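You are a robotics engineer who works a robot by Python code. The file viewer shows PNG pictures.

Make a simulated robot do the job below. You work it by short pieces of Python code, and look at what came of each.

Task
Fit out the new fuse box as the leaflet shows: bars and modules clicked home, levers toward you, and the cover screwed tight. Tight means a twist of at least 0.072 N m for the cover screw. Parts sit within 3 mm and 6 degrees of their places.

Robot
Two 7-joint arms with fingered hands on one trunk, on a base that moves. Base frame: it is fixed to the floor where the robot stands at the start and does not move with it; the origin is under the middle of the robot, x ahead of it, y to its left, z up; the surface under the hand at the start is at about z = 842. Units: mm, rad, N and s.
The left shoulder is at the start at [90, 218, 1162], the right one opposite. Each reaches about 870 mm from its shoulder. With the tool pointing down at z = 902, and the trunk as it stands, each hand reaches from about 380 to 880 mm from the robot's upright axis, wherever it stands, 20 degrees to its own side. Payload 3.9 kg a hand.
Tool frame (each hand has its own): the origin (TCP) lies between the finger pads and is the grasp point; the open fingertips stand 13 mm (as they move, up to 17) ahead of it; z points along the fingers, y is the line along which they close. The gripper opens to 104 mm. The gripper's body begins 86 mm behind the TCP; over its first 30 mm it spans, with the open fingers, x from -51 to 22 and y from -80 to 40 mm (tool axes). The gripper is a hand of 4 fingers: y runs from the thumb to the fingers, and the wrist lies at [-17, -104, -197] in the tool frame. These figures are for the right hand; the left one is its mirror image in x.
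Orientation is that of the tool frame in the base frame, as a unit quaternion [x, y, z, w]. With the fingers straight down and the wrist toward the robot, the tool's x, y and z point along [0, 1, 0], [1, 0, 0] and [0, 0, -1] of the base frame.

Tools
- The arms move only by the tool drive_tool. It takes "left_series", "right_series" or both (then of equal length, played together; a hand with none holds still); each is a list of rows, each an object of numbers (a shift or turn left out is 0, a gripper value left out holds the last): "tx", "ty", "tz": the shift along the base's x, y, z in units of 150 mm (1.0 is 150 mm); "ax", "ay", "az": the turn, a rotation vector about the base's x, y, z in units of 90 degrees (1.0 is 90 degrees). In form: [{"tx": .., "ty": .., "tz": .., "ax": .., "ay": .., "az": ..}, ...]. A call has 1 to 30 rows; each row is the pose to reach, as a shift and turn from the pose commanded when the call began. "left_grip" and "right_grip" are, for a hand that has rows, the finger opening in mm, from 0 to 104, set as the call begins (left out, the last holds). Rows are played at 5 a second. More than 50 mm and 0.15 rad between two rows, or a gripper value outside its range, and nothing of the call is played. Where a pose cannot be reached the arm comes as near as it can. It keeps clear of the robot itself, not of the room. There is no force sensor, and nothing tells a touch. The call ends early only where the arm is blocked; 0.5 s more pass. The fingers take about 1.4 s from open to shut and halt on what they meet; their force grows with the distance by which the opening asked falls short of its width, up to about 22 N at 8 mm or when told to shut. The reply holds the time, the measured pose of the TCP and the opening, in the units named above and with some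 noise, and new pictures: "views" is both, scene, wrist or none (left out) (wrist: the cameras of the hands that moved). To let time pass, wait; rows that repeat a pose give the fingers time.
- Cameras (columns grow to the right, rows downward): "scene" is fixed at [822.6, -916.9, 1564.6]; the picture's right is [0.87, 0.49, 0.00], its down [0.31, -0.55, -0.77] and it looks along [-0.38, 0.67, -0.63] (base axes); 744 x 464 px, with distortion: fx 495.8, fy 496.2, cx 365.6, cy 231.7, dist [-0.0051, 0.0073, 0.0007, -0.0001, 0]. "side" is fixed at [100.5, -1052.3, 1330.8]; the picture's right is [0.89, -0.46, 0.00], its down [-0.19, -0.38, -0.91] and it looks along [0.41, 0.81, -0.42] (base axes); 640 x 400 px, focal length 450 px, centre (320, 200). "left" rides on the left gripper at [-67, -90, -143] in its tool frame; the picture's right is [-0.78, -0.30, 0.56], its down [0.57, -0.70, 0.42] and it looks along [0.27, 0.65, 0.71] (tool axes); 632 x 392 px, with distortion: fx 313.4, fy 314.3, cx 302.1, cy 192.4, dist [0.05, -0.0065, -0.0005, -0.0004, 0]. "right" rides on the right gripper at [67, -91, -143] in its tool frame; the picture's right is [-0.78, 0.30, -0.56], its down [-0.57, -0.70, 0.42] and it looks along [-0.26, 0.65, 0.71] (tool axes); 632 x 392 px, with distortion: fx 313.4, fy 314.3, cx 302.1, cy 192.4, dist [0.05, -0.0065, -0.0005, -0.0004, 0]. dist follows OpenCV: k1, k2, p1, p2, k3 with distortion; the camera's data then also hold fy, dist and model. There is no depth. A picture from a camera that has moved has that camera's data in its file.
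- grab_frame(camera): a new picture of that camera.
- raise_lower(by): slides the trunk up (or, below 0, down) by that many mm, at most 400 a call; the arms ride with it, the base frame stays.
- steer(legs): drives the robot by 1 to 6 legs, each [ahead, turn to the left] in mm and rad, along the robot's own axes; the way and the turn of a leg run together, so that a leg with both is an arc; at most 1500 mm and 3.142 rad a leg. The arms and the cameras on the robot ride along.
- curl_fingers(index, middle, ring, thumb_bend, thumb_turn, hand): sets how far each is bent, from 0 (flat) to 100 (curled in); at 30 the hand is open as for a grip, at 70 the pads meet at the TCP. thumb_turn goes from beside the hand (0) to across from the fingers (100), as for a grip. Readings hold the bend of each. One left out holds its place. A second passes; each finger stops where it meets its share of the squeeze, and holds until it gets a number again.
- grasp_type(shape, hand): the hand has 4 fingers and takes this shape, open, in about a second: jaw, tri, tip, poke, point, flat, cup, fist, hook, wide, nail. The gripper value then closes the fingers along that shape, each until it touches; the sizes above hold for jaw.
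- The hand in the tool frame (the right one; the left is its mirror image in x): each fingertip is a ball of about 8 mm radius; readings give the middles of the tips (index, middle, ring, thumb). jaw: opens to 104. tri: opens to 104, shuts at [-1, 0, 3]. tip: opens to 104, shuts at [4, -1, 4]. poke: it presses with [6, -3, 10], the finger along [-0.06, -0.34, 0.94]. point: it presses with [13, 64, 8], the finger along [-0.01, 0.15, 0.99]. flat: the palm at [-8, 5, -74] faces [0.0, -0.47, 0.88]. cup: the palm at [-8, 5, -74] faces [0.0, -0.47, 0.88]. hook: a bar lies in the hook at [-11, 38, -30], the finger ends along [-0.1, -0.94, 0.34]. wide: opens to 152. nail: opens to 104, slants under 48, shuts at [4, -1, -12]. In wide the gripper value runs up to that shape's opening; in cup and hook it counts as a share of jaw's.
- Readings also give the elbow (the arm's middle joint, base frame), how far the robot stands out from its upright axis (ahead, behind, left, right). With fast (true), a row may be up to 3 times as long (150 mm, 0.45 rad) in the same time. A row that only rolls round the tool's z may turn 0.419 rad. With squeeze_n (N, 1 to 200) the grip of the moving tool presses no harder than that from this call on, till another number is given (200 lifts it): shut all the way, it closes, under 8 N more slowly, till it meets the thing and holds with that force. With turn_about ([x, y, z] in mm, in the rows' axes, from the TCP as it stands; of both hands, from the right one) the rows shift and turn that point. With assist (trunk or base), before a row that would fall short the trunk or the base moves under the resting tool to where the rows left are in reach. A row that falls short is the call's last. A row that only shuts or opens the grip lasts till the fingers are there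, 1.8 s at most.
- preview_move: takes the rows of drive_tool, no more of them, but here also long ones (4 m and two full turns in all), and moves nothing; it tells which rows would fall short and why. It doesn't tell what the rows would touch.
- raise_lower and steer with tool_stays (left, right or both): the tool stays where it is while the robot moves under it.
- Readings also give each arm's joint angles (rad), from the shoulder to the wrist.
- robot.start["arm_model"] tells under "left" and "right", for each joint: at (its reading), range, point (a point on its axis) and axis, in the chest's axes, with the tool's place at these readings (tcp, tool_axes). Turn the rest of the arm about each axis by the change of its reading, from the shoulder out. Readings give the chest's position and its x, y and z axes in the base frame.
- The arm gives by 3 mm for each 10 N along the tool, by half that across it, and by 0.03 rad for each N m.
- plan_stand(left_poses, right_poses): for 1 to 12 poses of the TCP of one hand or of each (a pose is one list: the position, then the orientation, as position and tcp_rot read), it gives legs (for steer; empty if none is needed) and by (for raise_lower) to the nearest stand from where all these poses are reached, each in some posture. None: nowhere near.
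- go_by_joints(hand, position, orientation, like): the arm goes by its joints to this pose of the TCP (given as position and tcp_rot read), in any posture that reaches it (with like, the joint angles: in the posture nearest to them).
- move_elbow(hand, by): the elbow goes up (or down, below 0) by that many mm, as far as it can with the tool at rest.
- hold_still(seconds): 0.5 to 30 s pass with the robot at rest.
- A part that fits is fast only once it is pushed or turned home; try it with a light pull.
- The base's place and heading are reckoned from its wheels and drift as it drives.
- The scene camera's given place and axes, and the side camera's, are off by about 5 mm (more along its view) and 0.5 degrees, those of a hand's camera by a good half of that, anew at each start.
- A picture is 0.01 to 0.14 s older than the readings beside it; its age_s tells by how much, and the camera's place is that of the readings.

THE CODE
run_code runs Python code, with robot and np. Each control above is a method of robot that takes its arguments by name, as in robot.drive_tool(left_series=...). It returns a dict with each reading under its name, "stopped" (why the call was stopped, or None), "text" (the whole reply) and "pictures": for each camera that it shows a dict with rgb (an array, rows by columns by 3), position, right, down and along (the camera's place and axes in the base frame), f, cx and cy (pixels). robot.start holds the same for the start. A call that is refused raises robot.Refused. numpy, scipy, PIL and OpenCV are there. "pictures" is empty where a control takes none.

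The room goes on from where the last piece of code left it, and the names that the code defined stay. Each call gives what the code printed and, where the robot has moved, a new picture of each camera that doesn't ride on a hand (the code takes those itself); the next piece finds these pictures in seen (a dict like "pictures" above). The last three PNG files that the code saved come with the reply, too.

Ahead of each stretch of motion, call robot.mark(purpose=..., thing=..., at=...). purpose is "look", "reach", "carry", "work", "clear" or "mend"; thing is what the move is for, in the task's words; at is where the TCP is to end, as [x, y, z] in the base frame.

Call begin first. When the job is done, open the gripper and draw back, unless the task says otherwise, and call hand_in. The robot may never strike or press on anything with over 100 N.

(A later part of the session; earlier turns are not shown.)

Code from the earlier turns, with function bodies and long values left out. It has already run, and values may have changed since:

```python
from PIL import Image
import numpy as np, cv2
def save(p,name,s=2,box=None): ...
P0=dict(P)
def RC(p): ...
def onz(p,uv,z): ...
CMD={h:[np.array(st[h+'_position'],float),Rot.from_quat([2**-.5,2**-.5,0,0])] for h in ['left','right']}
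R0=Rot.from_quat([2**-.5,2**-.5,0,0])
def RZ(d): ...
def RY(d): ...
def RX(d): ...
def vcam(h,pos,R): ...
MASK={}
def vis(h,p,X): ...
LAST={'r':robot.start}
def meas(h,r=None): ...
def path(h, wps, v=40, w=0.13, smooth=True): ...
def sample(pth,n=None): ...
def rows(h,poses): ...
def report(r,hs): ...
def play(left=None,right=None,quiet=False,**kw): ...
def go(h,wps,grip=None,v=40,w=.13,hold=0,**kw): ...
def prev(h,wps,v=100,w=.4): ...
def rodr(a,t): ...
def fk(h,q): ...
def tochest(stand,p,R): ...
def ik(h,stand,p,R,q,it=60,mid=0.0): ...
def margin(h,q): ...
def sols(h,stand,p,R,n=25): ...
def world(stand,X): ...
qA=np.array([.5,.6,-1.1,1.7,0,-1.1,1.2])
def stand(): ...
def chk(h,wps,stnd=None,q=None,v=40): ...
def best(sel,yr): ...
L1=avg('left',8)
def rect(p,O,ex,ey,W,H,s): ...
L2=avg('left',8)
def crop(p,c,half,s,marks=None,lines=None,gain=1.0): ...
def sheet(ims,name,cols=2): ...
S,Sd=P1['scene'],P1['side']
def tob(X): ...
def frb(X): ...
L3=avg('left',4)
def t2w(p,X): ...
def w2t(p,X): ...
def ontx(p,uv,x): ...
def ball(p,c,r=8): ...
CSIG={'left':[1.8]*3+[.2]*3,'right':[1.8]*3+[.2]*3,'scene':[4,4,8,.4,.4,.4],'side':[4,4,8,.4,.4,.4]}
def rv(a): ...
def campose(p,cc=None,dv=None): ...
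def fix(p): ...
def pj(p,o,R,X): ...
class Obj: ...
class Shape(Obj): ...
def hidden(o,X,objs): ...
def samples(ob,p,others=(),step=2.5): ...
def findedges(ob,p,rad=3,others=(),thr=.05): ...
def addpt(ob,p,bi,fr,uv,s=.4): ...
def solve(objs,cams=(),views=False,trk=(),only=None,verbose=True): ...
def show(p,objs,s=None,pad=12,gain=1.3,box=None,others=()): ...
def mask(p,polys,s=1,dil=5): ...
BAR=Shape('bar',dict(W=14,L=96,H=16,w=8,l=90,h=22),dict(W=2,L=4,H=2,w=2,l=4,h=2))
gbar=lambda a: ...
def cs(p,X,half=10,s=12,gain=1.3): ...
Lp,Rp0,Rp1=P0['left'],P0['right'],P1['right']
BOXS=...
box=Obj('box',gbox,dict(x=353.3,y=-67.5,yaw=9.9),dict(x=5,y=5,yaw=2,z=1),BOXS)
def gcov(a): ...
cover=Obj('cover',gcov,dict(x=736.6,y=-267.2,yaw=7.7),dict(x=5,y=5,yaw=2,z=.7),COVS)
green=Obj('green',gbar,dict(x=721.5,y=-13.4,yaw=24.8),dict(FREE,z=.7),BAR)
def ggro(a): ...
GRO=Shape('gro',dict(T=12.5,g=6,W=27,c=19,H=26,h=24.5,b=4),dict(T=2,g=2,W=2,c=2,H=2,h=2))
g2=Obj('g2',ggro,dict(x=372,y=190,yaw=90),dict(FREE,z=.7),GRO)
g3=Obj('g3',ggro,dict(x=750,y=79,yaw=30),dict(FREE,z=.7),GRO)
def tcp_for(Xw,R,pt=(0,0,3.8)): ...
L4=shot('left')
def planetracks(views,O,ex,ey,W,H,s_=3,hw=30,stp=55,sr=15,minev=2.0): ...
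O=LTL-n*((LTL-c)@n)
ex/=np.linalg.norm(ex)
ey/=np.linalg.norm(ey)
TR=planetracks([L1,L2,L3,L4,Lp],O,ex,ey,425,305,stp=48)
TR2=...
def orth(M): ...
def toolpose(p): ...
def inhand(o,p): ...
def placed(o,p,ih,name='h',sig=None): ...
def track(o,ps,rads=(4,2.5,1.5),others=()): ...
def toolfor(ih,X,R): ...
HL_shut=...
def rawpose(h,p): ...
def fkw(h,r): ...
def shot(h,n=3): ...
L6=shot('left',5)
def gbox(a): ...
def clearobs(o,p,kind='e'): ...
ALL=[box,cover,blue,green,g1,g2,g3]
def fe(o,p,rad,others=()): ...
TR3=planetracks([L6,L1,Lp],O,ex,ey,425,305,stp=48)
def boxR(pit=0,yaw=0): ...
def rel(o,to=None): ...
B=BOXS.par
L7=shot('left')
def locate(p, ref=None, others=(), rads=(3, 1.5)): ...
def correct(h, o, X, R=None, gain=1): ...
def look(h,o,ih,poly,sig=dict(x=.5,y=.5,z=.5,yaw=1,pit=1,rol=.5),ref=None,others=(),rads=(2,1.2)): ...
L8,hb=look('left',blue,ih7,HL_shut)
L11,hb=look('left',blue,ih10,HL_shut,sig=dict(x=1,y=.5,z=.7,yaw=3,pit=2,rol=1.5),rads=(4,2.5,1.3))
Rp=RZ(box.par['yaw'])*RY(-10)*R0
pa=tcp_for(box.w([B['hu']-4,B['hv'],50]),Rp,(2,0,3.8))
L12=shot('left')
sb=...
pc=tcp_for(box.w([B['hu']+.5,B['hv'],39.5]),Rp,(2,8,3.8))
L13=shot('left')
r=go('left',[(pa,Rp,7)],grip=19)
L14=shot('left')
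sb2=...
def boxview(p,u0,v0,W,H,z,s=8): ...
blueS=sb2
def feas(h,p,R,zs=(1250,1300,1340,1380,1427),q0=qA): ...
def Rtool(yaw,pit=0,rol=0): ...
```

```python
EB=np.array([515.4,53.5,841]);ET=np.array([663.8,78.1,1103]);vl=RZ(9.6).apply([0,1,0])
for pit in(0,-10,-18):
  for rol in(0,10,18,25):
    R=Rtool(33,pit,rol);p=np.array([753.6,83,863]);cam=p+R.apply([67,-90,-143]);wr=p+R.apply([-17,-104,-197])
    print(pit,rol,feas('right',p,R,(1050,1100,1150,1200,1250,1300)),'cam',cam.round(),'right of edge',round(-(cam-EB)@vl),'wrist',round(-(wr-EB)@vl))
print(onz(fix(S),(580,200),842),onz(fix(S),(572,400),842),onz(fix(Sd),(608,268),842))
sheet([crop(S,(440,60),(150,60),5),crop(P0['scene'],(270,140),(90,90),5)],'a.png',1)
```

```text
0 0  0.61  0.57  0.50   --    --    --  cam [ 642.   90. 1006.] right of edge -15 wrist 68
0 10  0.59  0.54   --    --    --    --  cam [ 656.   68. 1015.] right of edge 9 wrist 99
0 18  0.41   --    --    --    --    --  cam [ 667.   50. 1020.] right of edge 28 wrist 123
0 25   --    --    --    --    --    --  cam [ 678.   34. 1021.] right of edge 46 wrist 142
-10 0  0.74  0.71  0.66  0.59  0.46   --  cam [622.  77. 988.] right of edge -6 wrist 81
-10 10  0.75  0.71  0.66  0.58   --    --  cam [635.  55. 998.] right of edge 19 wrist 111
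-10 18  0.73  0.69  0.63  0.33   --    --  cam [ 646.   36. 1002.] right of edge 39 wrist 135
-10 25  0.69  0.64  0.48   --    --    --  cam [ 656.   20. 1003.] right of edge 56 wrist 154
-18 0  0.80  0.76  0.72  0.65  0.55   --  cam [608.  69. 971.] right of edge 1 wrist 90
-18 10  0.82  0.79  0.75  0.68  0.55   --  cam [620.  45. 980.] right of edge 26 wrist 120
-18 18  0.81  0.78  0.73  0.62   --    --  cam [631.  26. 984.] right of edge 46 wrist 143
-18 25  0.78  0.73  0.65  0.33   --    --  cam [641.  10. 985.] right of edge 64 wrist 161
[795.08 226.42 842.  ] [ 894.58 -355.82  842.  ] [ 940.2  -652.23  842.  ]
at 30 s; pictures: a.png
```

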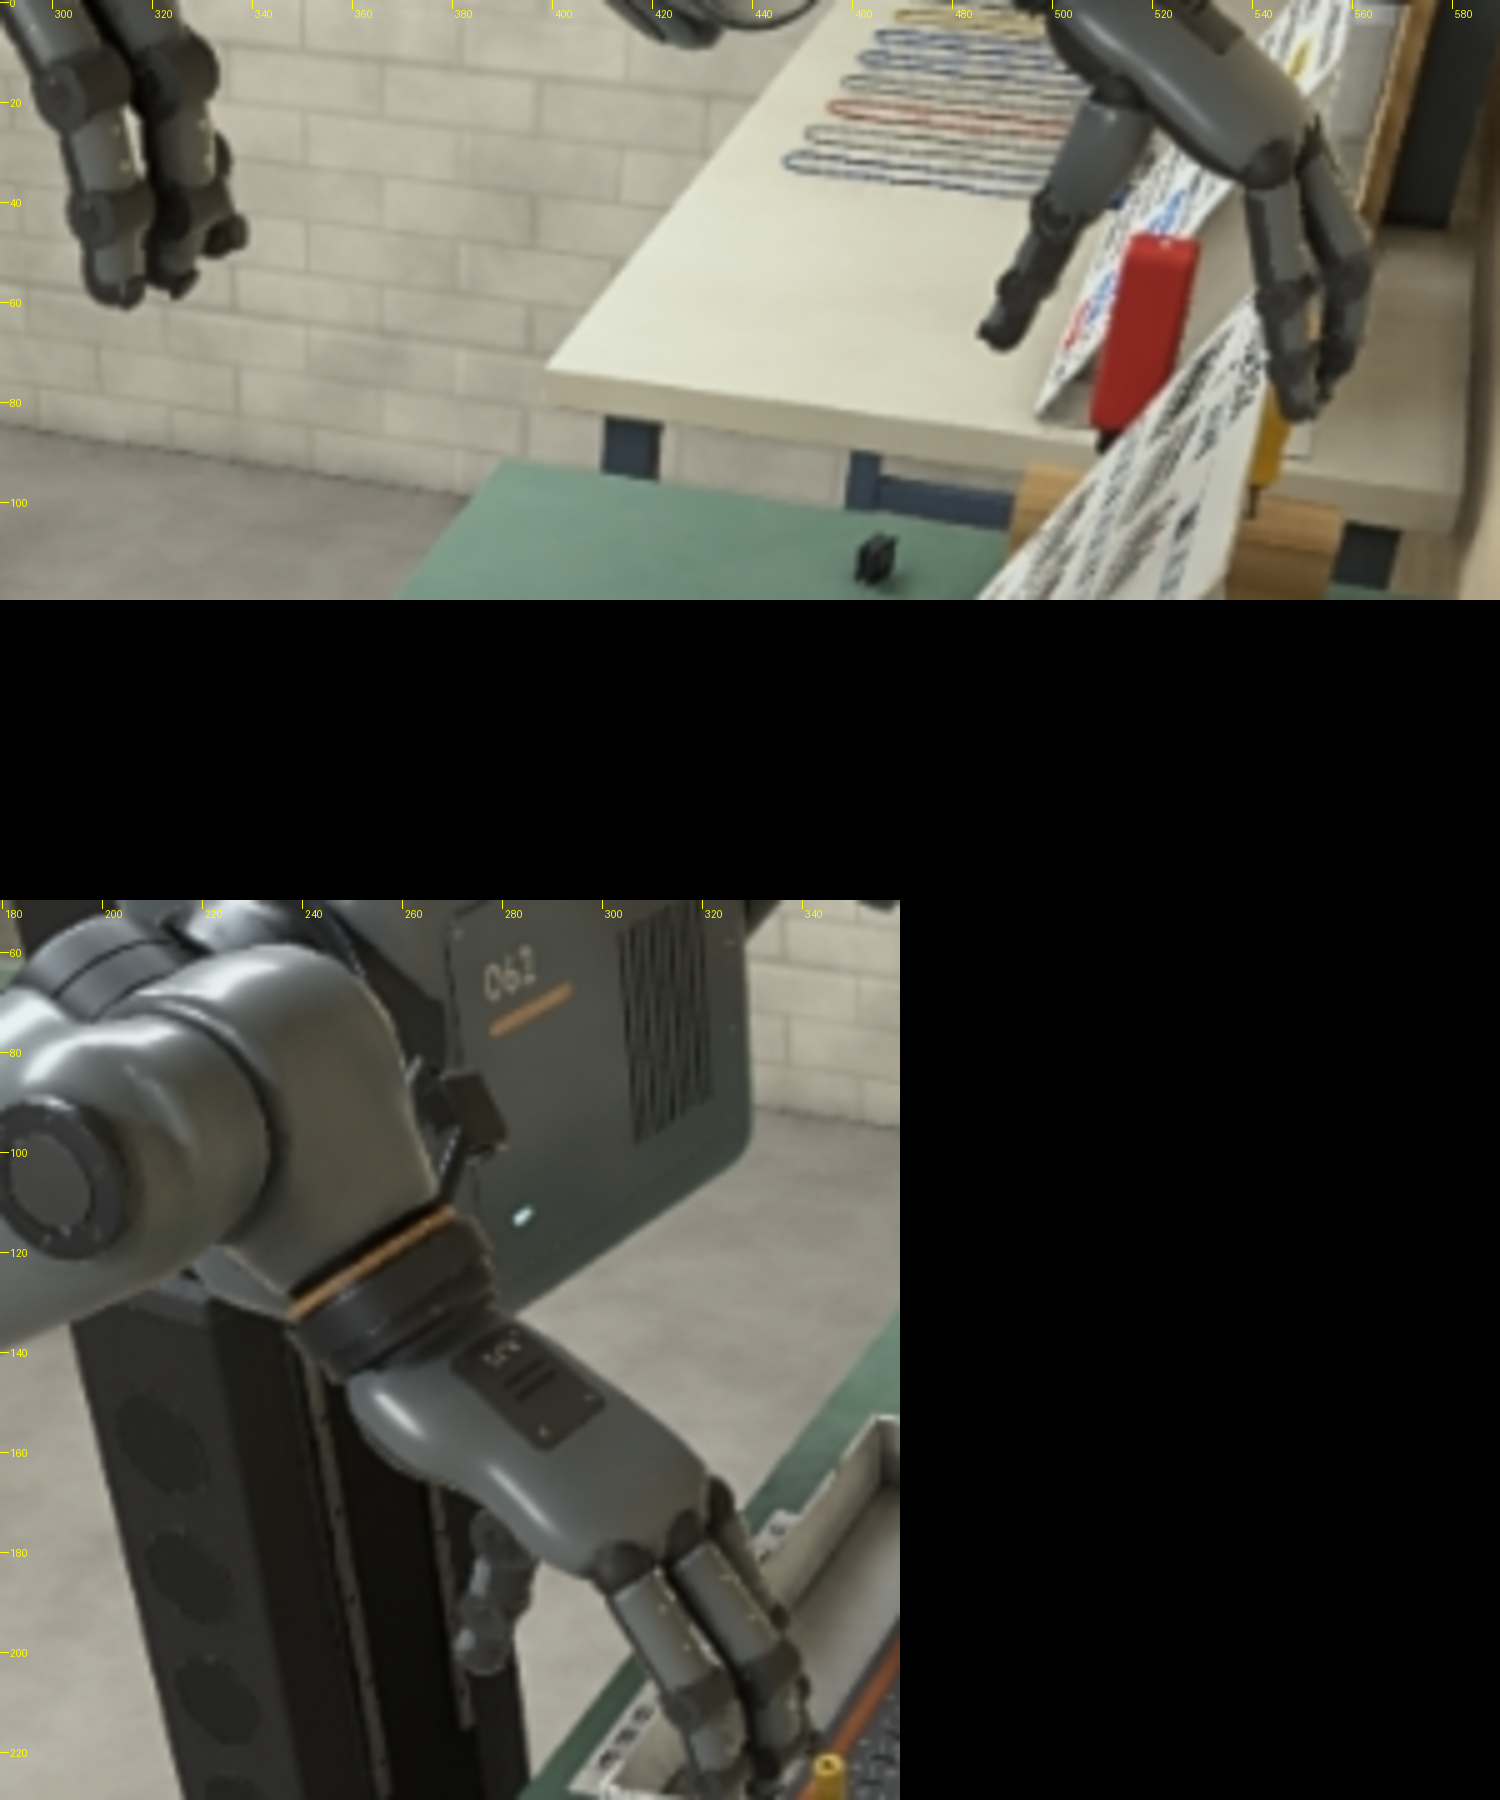

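```python
Rg2=Rtool(g2.par['yaw']-180)
pg2=tcp_for(g2.w([0,0,17]),Rg2,(1.5,-.7,3.5))
w=[(pa+[0,10,45],Rtool(0,-7),25),([380,150,960],Rtool(-70),40,.14),(pg2+[0,0,70],Rg2,25,.12)]
chk('left',w)
robot.mark(purpose='clear',thing='blue bar',at=(pg2+[0,0,70]).tolist())
r=go('left',w,grip=32)
robot.mark(purpose='reach',thing='green bar',at=[620,-190,1020])
r=robot.raise_lower(by=-70,tool_stays='left');LAST['r']=r;CMD['right'][0]=CMD['right'][0]-[0,0,70];report(r,['left','right'])
L15=shot('left');save(L15,'l.png')
Rgg=Rtool(green.par['yaw'],-13)
q,e=ik('right',stand(),[620,-190,1020],Rtool(20,-10),qA,80,.3);print(q,e,world(stand(),fk('right',q)[2][3]))
```

```text
left min margin 0.35 q [ 0.88  1.29 -1.68  2.03  1.74 -0.38 -1.04] elbow [ 225.  472. 1387.]
left pos [369.5 188.4 931.8] err [ 0.08  0.44 -0.54] roterr deg [ 0.   -0.11  0.13] grip 32.9 q [ 1.1   1.26 -1.92  2.03  1.91 -0.27 -1.11] elbow [ 251.8  461.1 1413.4]
t 33.8 stopped None
left pos [370.4 187.8 932.9] err [ 0.98 -0.16  0.56] roterr deg [ 0.12 -0.11  0.13] grip 32.9 q [ 1.23  1.42 -1.93  2.21  1.86 -0.35 -1.  ] elbow [ 226.1  473.1 1390.6]
right pos [ 407.5 -385.6 1276.8] err [0.3 1.1 1.7] roterr deg [ 0.08 -0.08  0.  ] grip 103.3 q [-0.43  1.29  0.9   2.1  -1.68  1.46 -2.93] elbow [  20.1 -506.3 1310. ]
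t 35.5 stopped None
[ 0.54  1.07 -0.91  1.87  0.52 -0.7   0.79] 3.1657427975522754e-08 [ 212.04 -451.23 1241.15]
at 35 s; pictures: scene, side, l.png
```

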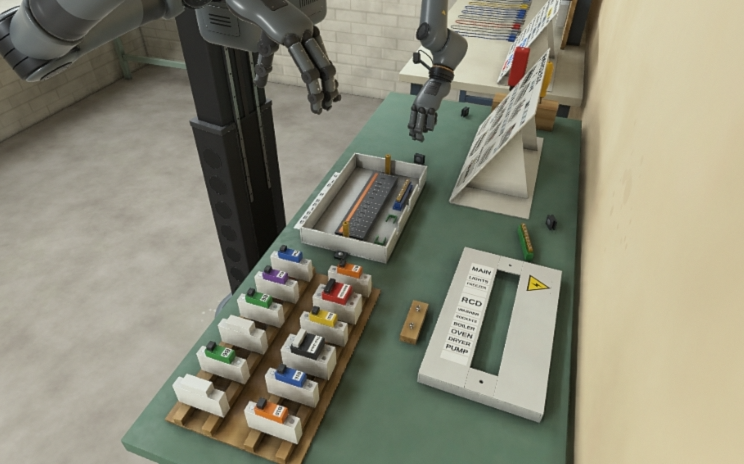

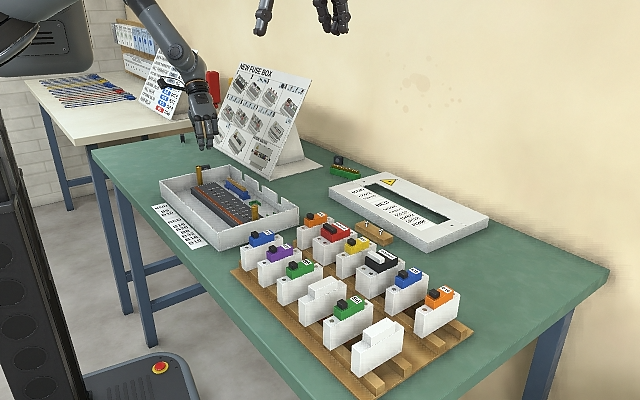

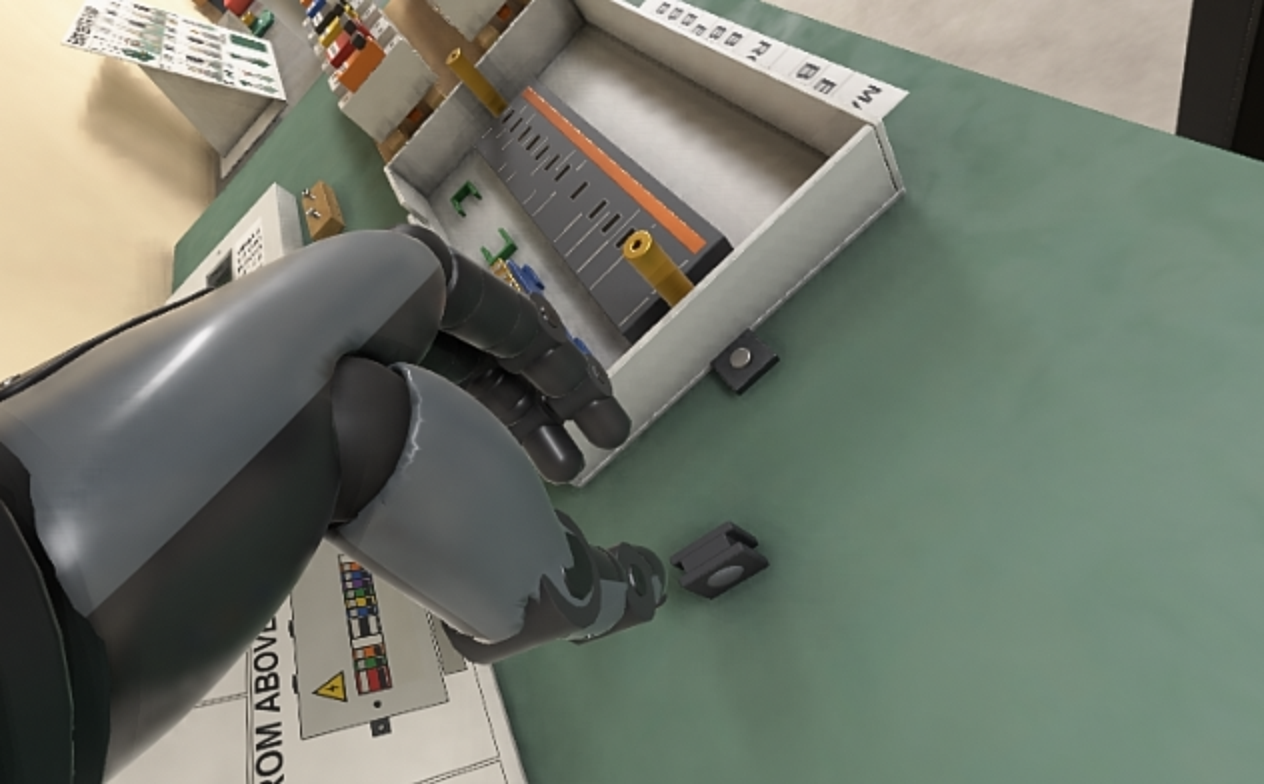

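```python
HL_open=[(0,390),(215,285),(390,222),(440,235),(550,295),(635,430),(580,485),(560,500),(600,545),(655,545),(672,590),(650,630),(480,668),(330,540),(190,784),(0,784)]
mask(L15,[HL_open],2)
locate(L15,rads=(5,3,1.5),others=[blueS]);fe(g2,L15,3)
TR4=planetracks([L15,L1,L3,L4],O,ex,ey,425,305,stp=48);TR4=[t for t in TR4 if t[0][0] is L15];print(len(TR4))
KEY=[L1,L2,L3,L4,L6,L7,L12,L15,Lp,Rp0,Rp1,S,Sd]
def bigsolve(objs=None):
    solve(objs or ALL,cams=['left','right','scene','side'],views=True,trk=TR+TR2+TR3+TR4,only=KEY)
    for o in (objs or ALL)+[BOXS,BAR,GRO]: print(o)
bigsolve();print([p['dv'][:3] for p in KEY[:8]])
robot.mark(purpose='reach',thing='green bar',at=[620,-190,1020])
r=robot.grasp_type(shape='tri',hand='right')
Rr=Rtool(20,-10)
r=robot.go_by_joints(hand='right',position=[620,-190,1020],orientation=Rr.as_quat().tolist(),like=q.tolist());LAST['r']=r
CMD['right']=[np.array([620,-190,1020.]),Rr];report(r,['right'])
R1=shot('right');save(R1,'r.png')
```

```text
view [ 0.12  1.74 -0.16  0.19 -0.09  0.09] rms 0.48 691
9
rms 0.28 10944
left [ 1.43  0.96 -4.91  0.34  0.03 -0.01] +- [0.39 0.44 0.46 0.06 0.06 0.05]
right [-1.22 -1.76 -1.44 -0.11 -0.09  0.08] +- [0.94 0.78 0.77 0.09 0.09 0.09]
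scene [-2.25 -2.01  4.2   0.12 -0.33  0.11] +- [1.66 1.48 1.62 0.07 0.08 0.08]
side [ 1.09 -2.17  6.09  0.07 -0.26  0.15] +- [1.77 1.43 1.68 0.07 0.08 0.06]
box x=353.23 y=-68.89 z=842.50 yaw=9.75
cover x=734.97 y=-268.10 z=842.30 yaw=7.80
blue x=381.43 y=316.66 z=841.58 yaw=-1.85
green x=719.50 y=-14.96 z=841.40 yaw=25.49
g1 x=375.32 y=525.04 z=842.02 yaw=-10.01
g2 x=369.35 y=187.55 z=841.99 yaw=90.53
g3 x=752.43 y=82.08 z=841.82 yaw=32.98
boxs D=199.59 Wd=339.63 Hh=43.48 t=3.94 f=3.11 nv=89.94 nw=20.80 nd=22.49 ru=33.44 rv=128.07 rh=20.69 hu=65.89 hv=67.96 hg=15.34 hL=101.25 hk=2.85 ha=20.45 hh=9.38 su=0.01 sl=13.13 sw=5.01 pv=18.23 o0=-25.82 o1=-18.15 ov=127.87
bar W=12.64 L=98.88 H=20.34 w=8.07 l=91.39 h=27.61
gro T=12.43 g=5.49 W=27.35 c=19.94 H=24.98 h=24.96
[array([-0.25, -0.28,  0.07]), array([ 0.41, -0.13, -0.29]), array([-0.82,  0.19, -0.41]), array([ 0.41, -0.69,  0.19]), array([-0.52, -0.  , -0.09]), array([-0.43, -0.07,  0.61]), array([ 0.18,  0.44, -0.5 ]), array([0.11, 0.23, 0.34])]
right pos [ 619.3 -189.4 1019.7] err [-0.7  0.6 -0.3] roterr deg [ 0.01 -0.13 -0.22] grip 103.5 q [ 0.54  1.07 -0.91  1.88  0.52 -0.71  0.79] elbow [ 209.9 -451.1 1237.4]
t 40.8 stopped None
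at 41 s; pictures: scene, side, r.png
```

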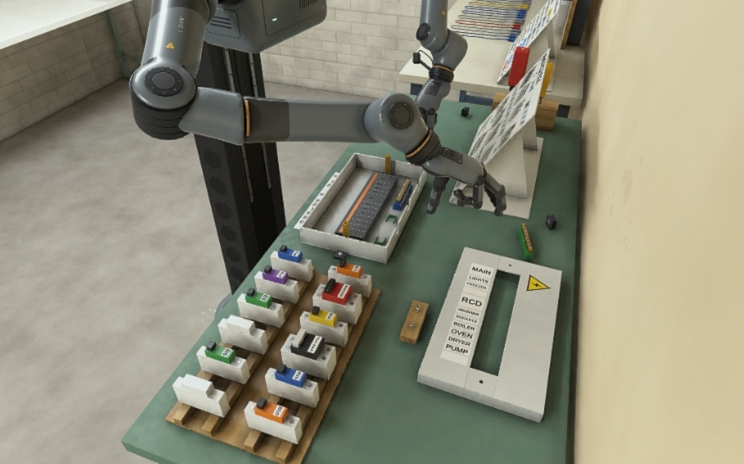

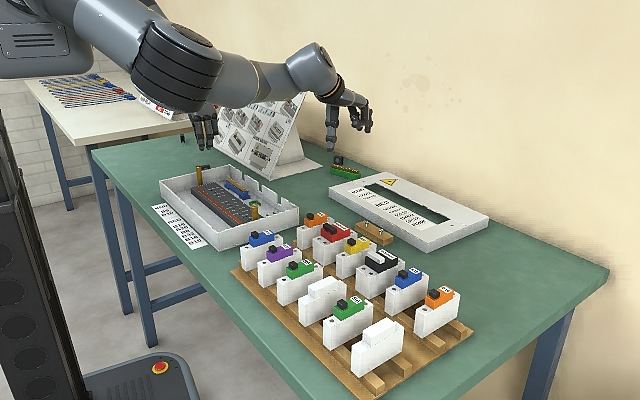

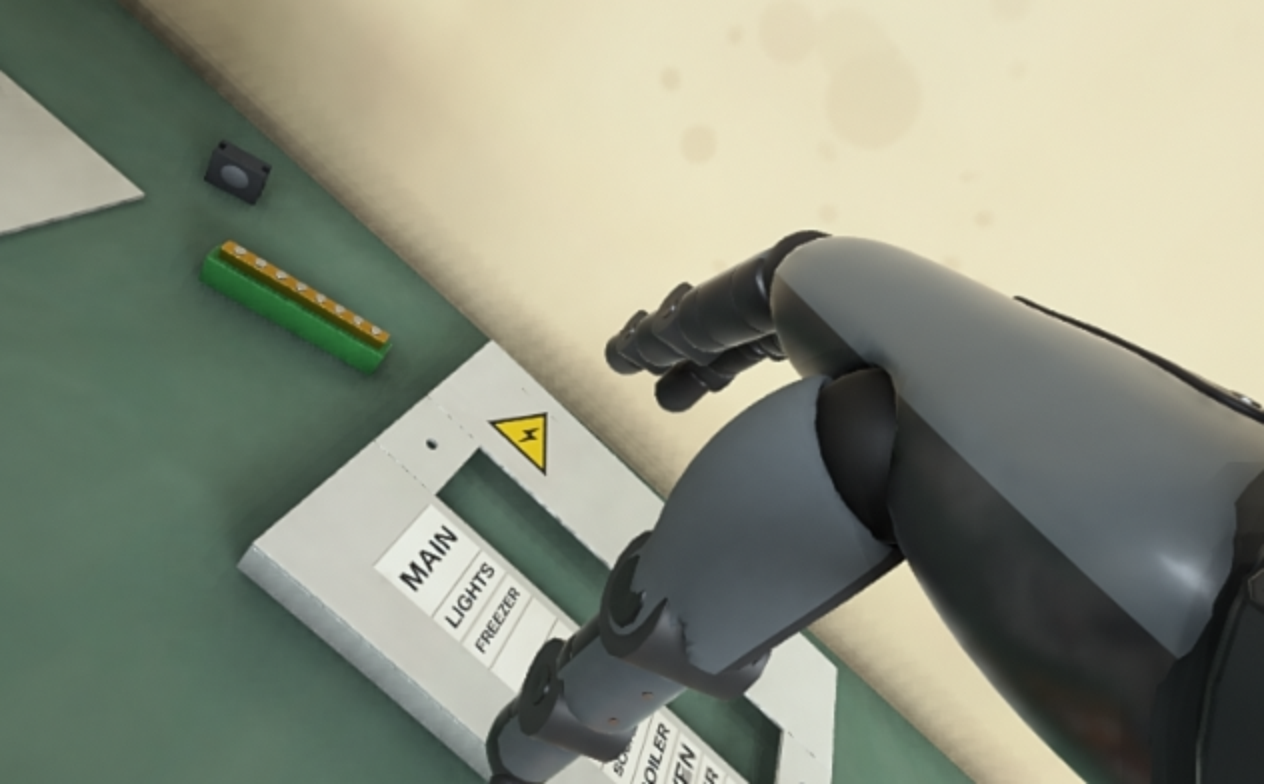

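```python
CSIG['left'][2]=CSIG['right'][2]=4
R1['mask']=cv2.dilate(MASK['right'],np.ones((7,7),np.uint8))
def mirror(poly): return [(1208-x,y) for x,y in poly]
Rg=Rtool(green.par['yaw'],-13);pg=tcp_for(green.w([0,0,13.5]),Rg,(-1,-.5,3.5))
w=[(pg+[-25,-30,85],Rg,35),(pg+[0,0,42],Rg,20)]
chk('right',w)
robot.mark(purpose='reach',thing='green bar',at=pg.tolist())
r=go('right',w,grip=38)
R2=shot('right');save(R2,'r.png');print(R2['raw'])
```

```text
right min margin 0.71 q [ 0.8   0.31 -1.08  0.93  0.36 -0.42  0.71] elbow [ 302. -254. 1173.]
right pos [718.1 -13.3 898.3] err [-0.7   0.89 -2.13] roterr deg [-0.11 -0.02  0.  ] grip 37.3 q [ 0.8   0.3  -1.07  0.93  0.36 -0.43  0.7 ] elbow [ 302.8 -255.  1169.5]
t 43.0 stopped None
[[-1.72  0.3  -1.23]
 [-0.7   0.89 -2.13]
 [-1.16  1.65 -0.9 ]
 [-1.25  0.73 -1.66]]
at 43 s; pictures: scene, side, r.png
```

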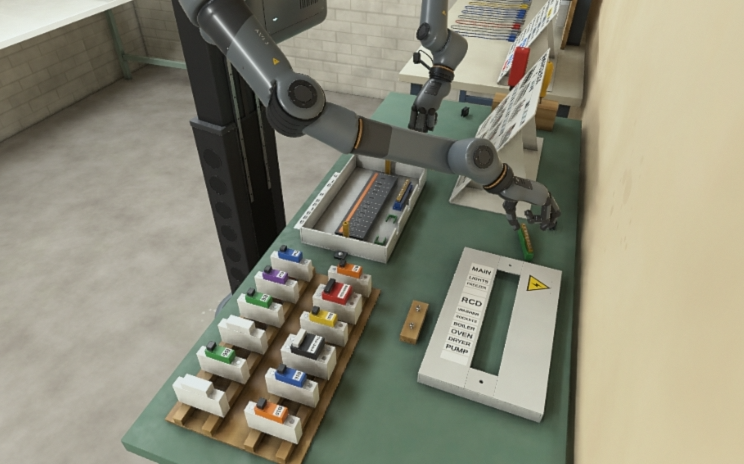

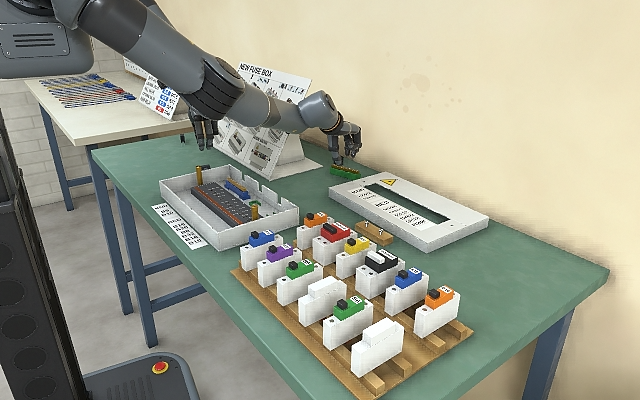

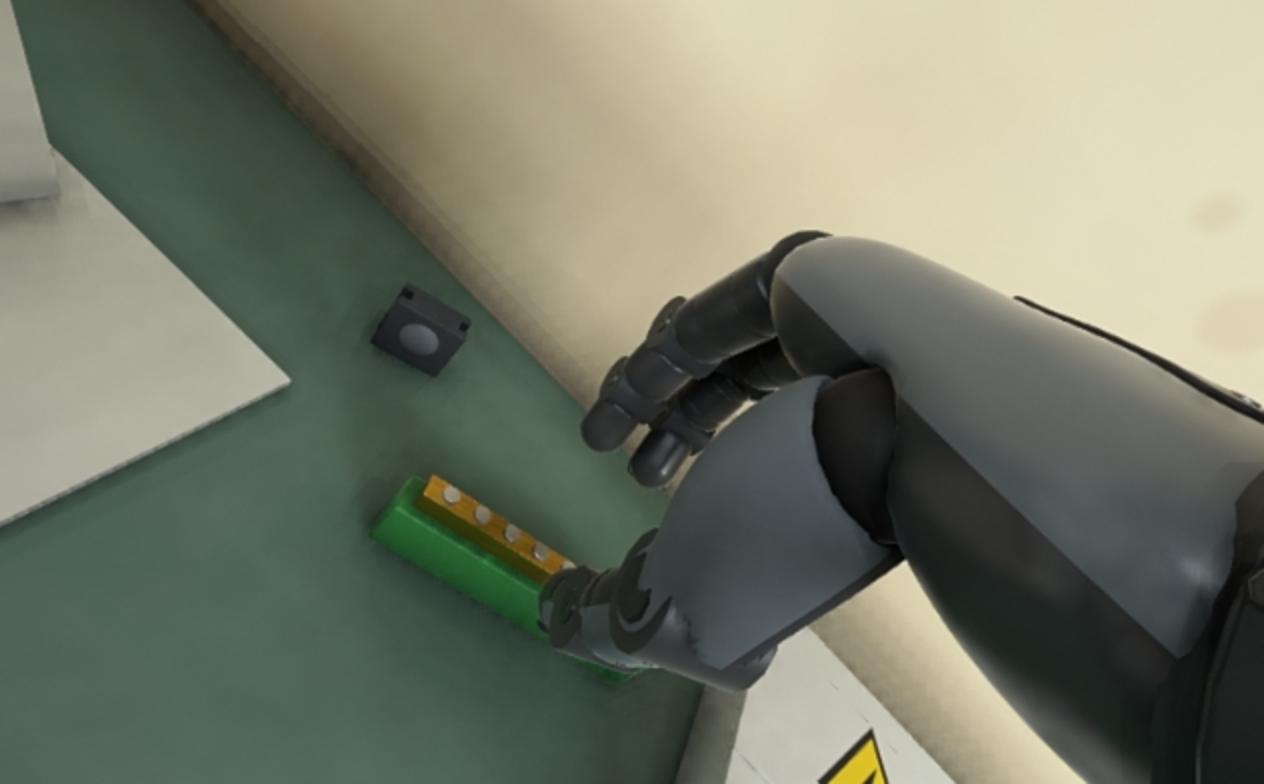

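```python
HR_open=[(1264,420),(1020,295),(820,228),(680,293),(612,360),(578,430),(600,455),(640,490),(660,520),(610,565),(560,565),(536,605),(555,650),(640,675),(745,692),(900,565),(1030,784),(1264,784)]
mask(R2,[HR_open],2);KEY+=[R1,R2]
for rad in(4,1.5):
    for o in(green,g3):
        for p in(R1,R2): fe(o,p,rad)
    fe(cover,R1,rad)
    solve([green,g3,cover],cams=['right'],views=True,only=KEY,verbose=False) if rad==4 else bigsolve()
print(R1['dv'],R2['dv'])
sheet([show(R2,[green,g3],s=5),show(R1,[green,g3,cover],s=3)],'a.png')
```

```text
rms 0.28 11748
left [ 1.37  0.96 -5.37  0.34  0.03 -0.01] +- [0.39 0.43 0.45 0.06 0.06 0.05]
right [-0.91 -1.14 -1.72 -0.09 -0.1   0.07] +- [0.67 0.58 0.61 0.08 0.08 0.07]
scene [-2.77 -2.15  4.05  0.11 -0.34  0.12] +- [1.63 1.45 1.49 0.07 0.08 0.08]
side [ 0.94 -2.17  5.7   0.07 -0.26  0.16] +- [1.73 1.42 1.58 0.07 0.08 0.05]
box x=352.90 y=-68.98 z=842.72 yaw=9.75
cover x=734.65 y=-268.19 z=842.51 yaw=7.81
blue x=381.24 y=316.76 z=841.53 yaw=-1.85
green x=719.23 y=-15.19 z=841.64 yaw=25.48
g1 x=375.10 y=525.44 z=842.05 yaw=-10.10
g2 x=369.25 y=187.39 z=841.85 yaw=90.30
g3 x=752.35 y=82.10 z=842.00 yaw=33.66
boxs D=199.60 Wd=339.72 Hh=43.52 t=3.93 f=3.13 nv=89.95 nw=20.80 nd=22.49 ru=33.44 rv=128.11 rh=20.71 hu=65.90 hv=67.98 hg=15.35 hL=101.27 hk=2.85 ha=20.45 hh=9.40 su=0.02 sl=13.14 sw=5.02 pv=18.23 o0=-25.83 o1=-18.15 ov=127.90
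bar W=12.69 L=99.03 H=20.40 w=8.17 l=91.55 h=27.70
gro T=12.44 g=5.50 W=27.66 c=20.02 H=24.98 h=24.99
[-0.31 -0.62 -0.19 -0.04  0.02 -0.04] [ 0.29  0.13 -0.18 -0.01 -0.01 -0.03]
at 43 s; pictures: none, as the robot has not moved
```

```python
Rg=Rtool(green.par['yaw'],-13);pg=tcp_for(green.w([0,0,13.5]),Rg,(-1,-.5,3.5))+[.7,-.3,1]
r=go('right',[(pg,Rg,13)])
r=go('right',[(pg,Rg)],grip=0);print(r['right_fingertips'])
R3=shot('right');print(R3['raw'])
HR_shut=[(1264,420),(1020,295),(820,228),(660,320),(605,385),(578,440),(620,465),(650,495),(630,512),(590,508),(558,540),(560,575),(620,610),(735,660),(900,570),(1030,784),(1264,784)]
mask(R3,[HR_shut],2)
h3=placed(green,R3,inhand(green,R3),sig=dict(x=2,y=1,z=1,yaw=4,pit=6,rol=2));track(h3,[R3],(6,4,2,1.5));ihg=inhand(h3,R3);print(ihg[0])
sheet([show(R3,[h3],s=5,box=(190,170,400,340))],'a.png')
```

```text
right pos [719.4 -14.8 859.2] err [ 0.17 -0.08 -0.46] roterr deg [-0.2   0.04  0.  ] grip 37.7 q [ 0.81  0.18 -1.08  0.69  0.35 -0.29  0.68] elbow [ 299.4 -217.2 1168. ]
t 44.2 stopped None
right pos [719.5 -14.9 859.3] err [ 0.27 -0.18 -0.36] roterr deg [-0.11 -0.02  0.01] grip 8.5 q [ 0.81  0.18 -1.08  0.69  0.35 -0.29  0.68] elbow [ 298.4 -218.6 1164.1]
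t 46.1 stopped None
[[7.8, 12.1, 4.4], [-12.1, 11.3, 2.7], [-29.8, -7.4, -59.3], [-0.1, -13.9, 2.3]]
[[-1.5  -1.23 -1.16]
 [ 0.27 -0.18 -0.36]
 [-1.15  0.61 -1.43]
 [-0.87 -0.54 -1.35]]
h x=719.60 y=-15.41 z=842.09 yaw=24.75 pit=-3.86 rol=0.73 [96] rms 0.29 {'x': 0.86, 'y': 0.43, 'z': 0.79, 'yaw': 0.77, 'pit': 1.01, 'rol': 0.64}
[-0.65 -2.56 16.06]
at 46 s; pictures: scene, side, a.png
```

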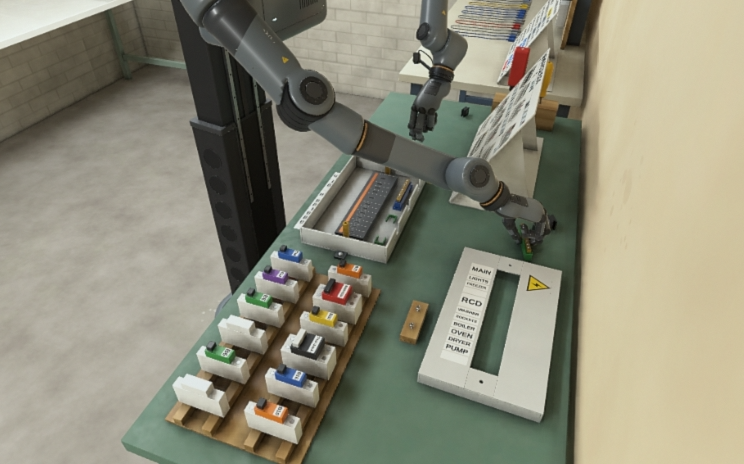

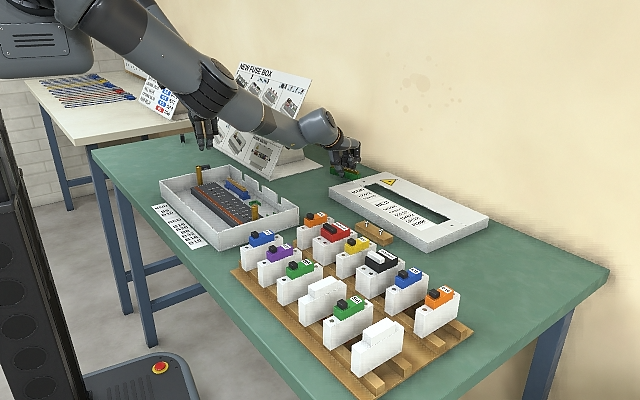

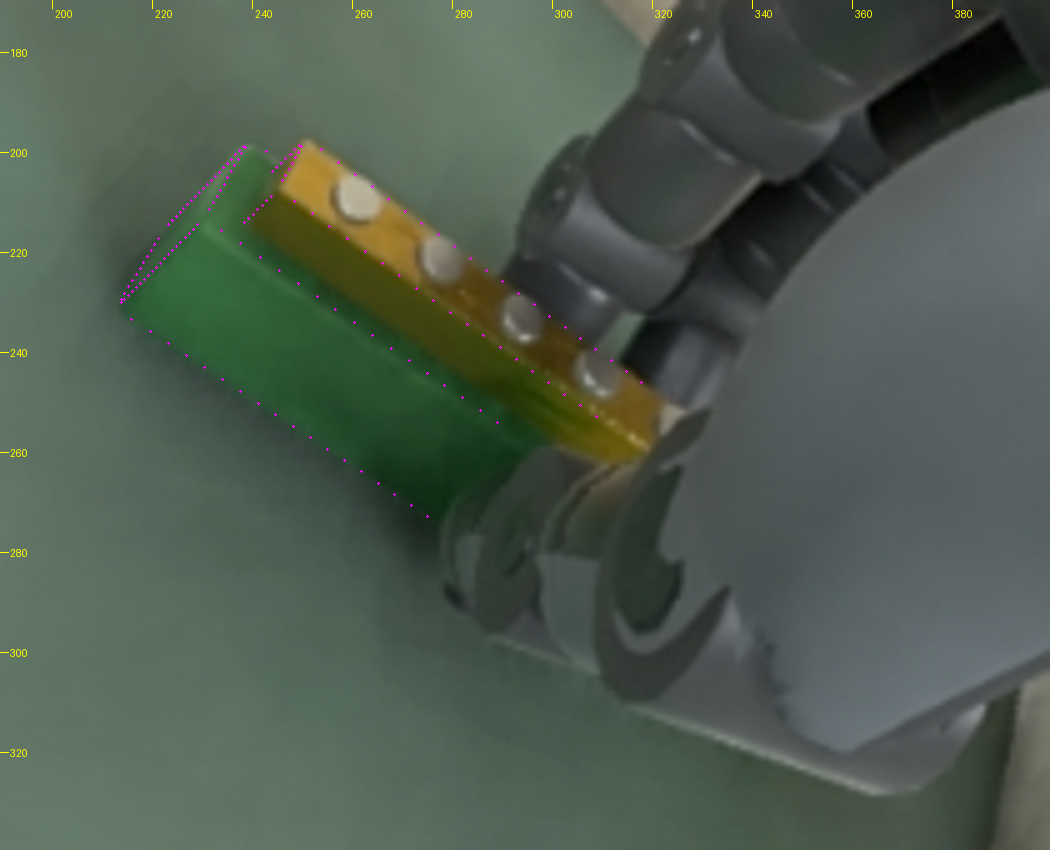

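```python
B=BOXS.par
kn=lambda p,R:box.loc(p+R.apply([0,33,-16]))
print('blue',kn(*toolpose(L11)),'contact',kn(*toolpose(L8)))
for pit in(-10,-12,-14): print(pit,kn(*toolfor(ihg,box.w([B['hu'],-B['hv'],6.5]),boxR(pit))),box.loc(toolfor(ihg,box.w([B['hu'],-B['hv'],6.5]),boxR(pit))[0]))
ph,Rh=toolfor(ihg,box.w([B['hu']-1,-B['hv'],42]),boxR(-12))
w=[(pg+[-3,-3,30],None,15),(pg+[-50,-40,75],None,30),(ph+[60,-10,45],Rh,40),(ph+[3,0,20],Rh,30),(ph,Rh,15)]
chk('right',w)
robot.mark(purpose='carry',thing='green bar',at=ph.tolist())
r=go('right',w);print(r['right_fingertips'])
R4,hg=look('right',green,ihg,HR_shut,sig=dict(x=1,y=.5,z=.7,yaw=3,pit=3,rol=1),rads=(5,3,1.3),others=[blueS])
sheet([show(R4,[box,hg],s=3,box=(0,0,480,392),others=[blueS])],'a.png')
```

```text
blue [88.68 65.63 48.44] contact [92.39 63.46 52.4 ]
-10 [ 89.13 -66.42  48.34] [ 63.1  -67.1   22.51]
-12 [ 87.65 -66.42  49.13] [ 62.55 -67.1   22.4 ]
-14 [ 86.15 -66.42  49.86] [ 61.99 -67.1   22.28]
right min margin 0.48 q [-0.28  0.68 -0.8   1.97 -0.77 -0.65  1.29] elbow [   7. -387. 1124.]
right pos [ 426.3 -124.1  900.2] err [ 1.38  0.59 -0.43] roterr deg [-0.02  0.05  0.15] grip 7.7 q [-0.27  0.69 -0.81  1.96 -0.78 -0.65  1.3 ] elbow [  10.6 -387.8 1123.9]
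t 49.2 stopped None
[[7.8, 12.1, 4.4], [-10.7, 10.7, 4.6], [-30.5, -5.8, -63.7], [-0.1, -13.9, 2.3]]
view [ 0.16  0.24 -0.85 -0.16 -0.12 -0.04] rms 0.30 757
h x=429.40 y=-124.46 z=883.53 yaw=9.06 pit=-13.57 rol=-0.72 [118] rms 0.33 {'x': 0.6, 'y': 0.26, 'z': 0.5, 'yaw': 0.58, 'pit': 0.48, 'rol': 0.45}
rel [ 66.   -67.64  40.81] [ -0.69 -13.57  -0.72] tool-cmd [ 0.87  0.88 -1.21]
at 49 s; pictures: scene, side, a.png
```

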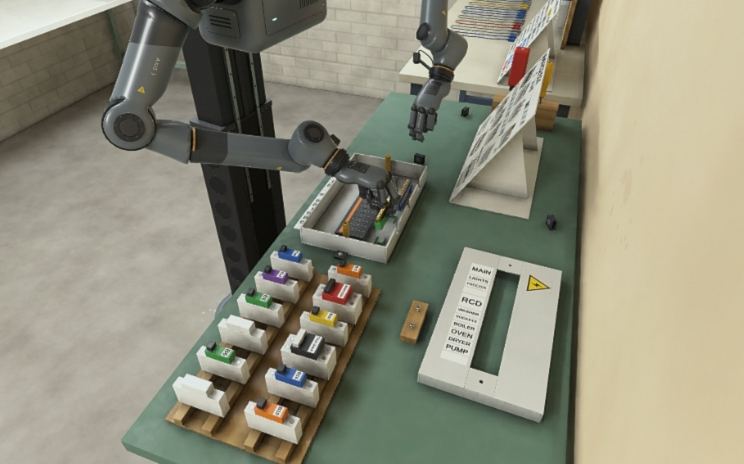

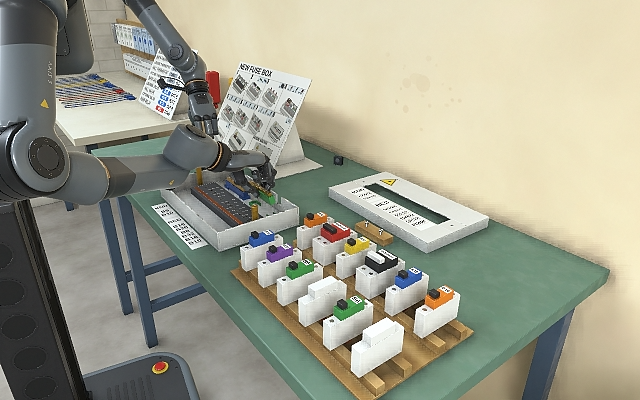

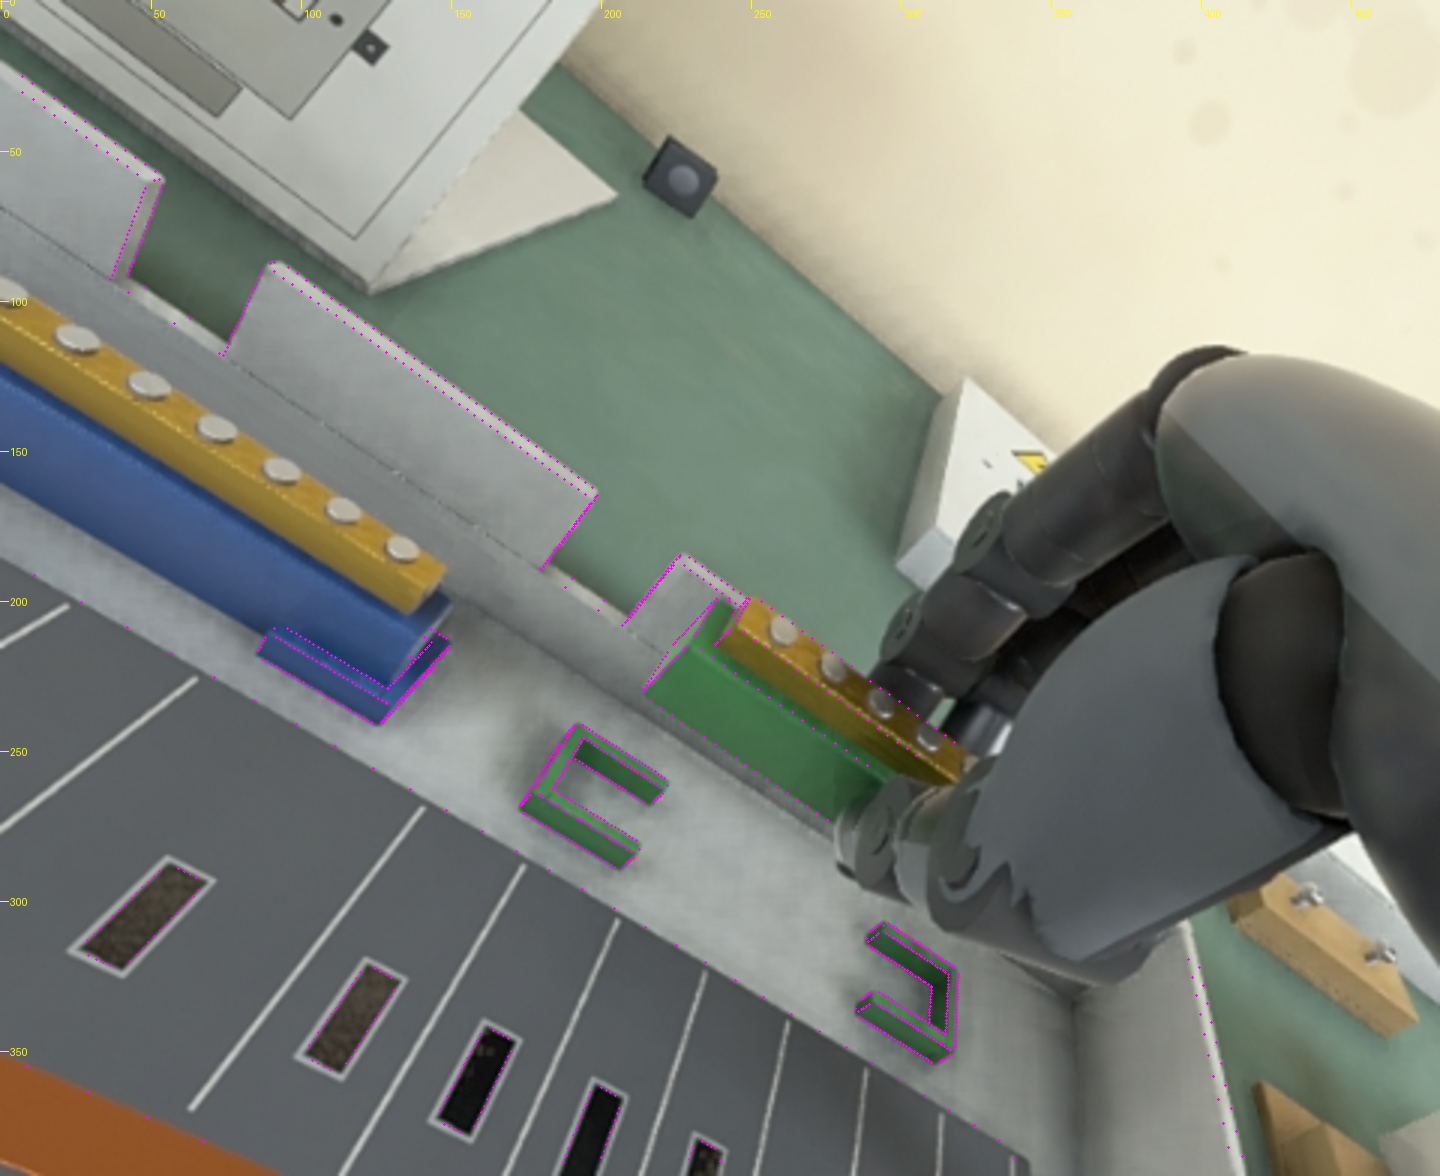

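```python
KEY+=[R4];ih4=inhand(hg,R4)
p2,Rq=correct('right',hg,box.w([B['hu'],-B['hv'],12]),boxR(-12.5))
r=go('right',[(p2+[0,0,8],Rq,10),(p2,Rq,4)]);print(r['right_fingertips'])
SB=dict(x=1,y=.5,z=.7,yaw=3,pit=2,rol=1)
R5,hg=look('right',green,ih4,HR_shut,sig=SB,rads=(4,2.5,1.3),others=[blueS])
sheet([show(R5,[box,hg],s=5,box=(170,170,380,350))],'a.png')
```

```text
right pos [ 425.2 -126.7  872.5] err [-0.04 -1.45  0.6 ] roterr deg [-0.05 -0.26 -0.19] grip 7.7 q [-0.28  0.65 -0.79  1.86 -0.82 -0.57  1.34] elbow [   9.9 -381.5 1120.4]
t 50.5 stopped None
[[7.8, 12.1, 4.4], [-10.7, 10.7, 4.6], [-30.5, -5.8, -63.7], [-0.1, -13.9, 2.3]]
view [ 0.29  0.6  -1.31 -0.03 -0.04 -0.04] rms 0.35 726
h x=428.61 y=-125.97 z=854.39 yaw=9.71 pit=-12.40 rol=0.34 [120] rms 0.32 {'x': 0.59, 'y': 0.16, 'z': 0.51, 'yaw': 0.46, 'pit': 0.6, 'rol': 0.34}
rel [ 64.96 -68.99  11.67] [ -0.04 -12.4    0.34] tool-cmd [ 0.09 -0.5  -1.47]
at 51 s; pictures: scene, side, a.png
```

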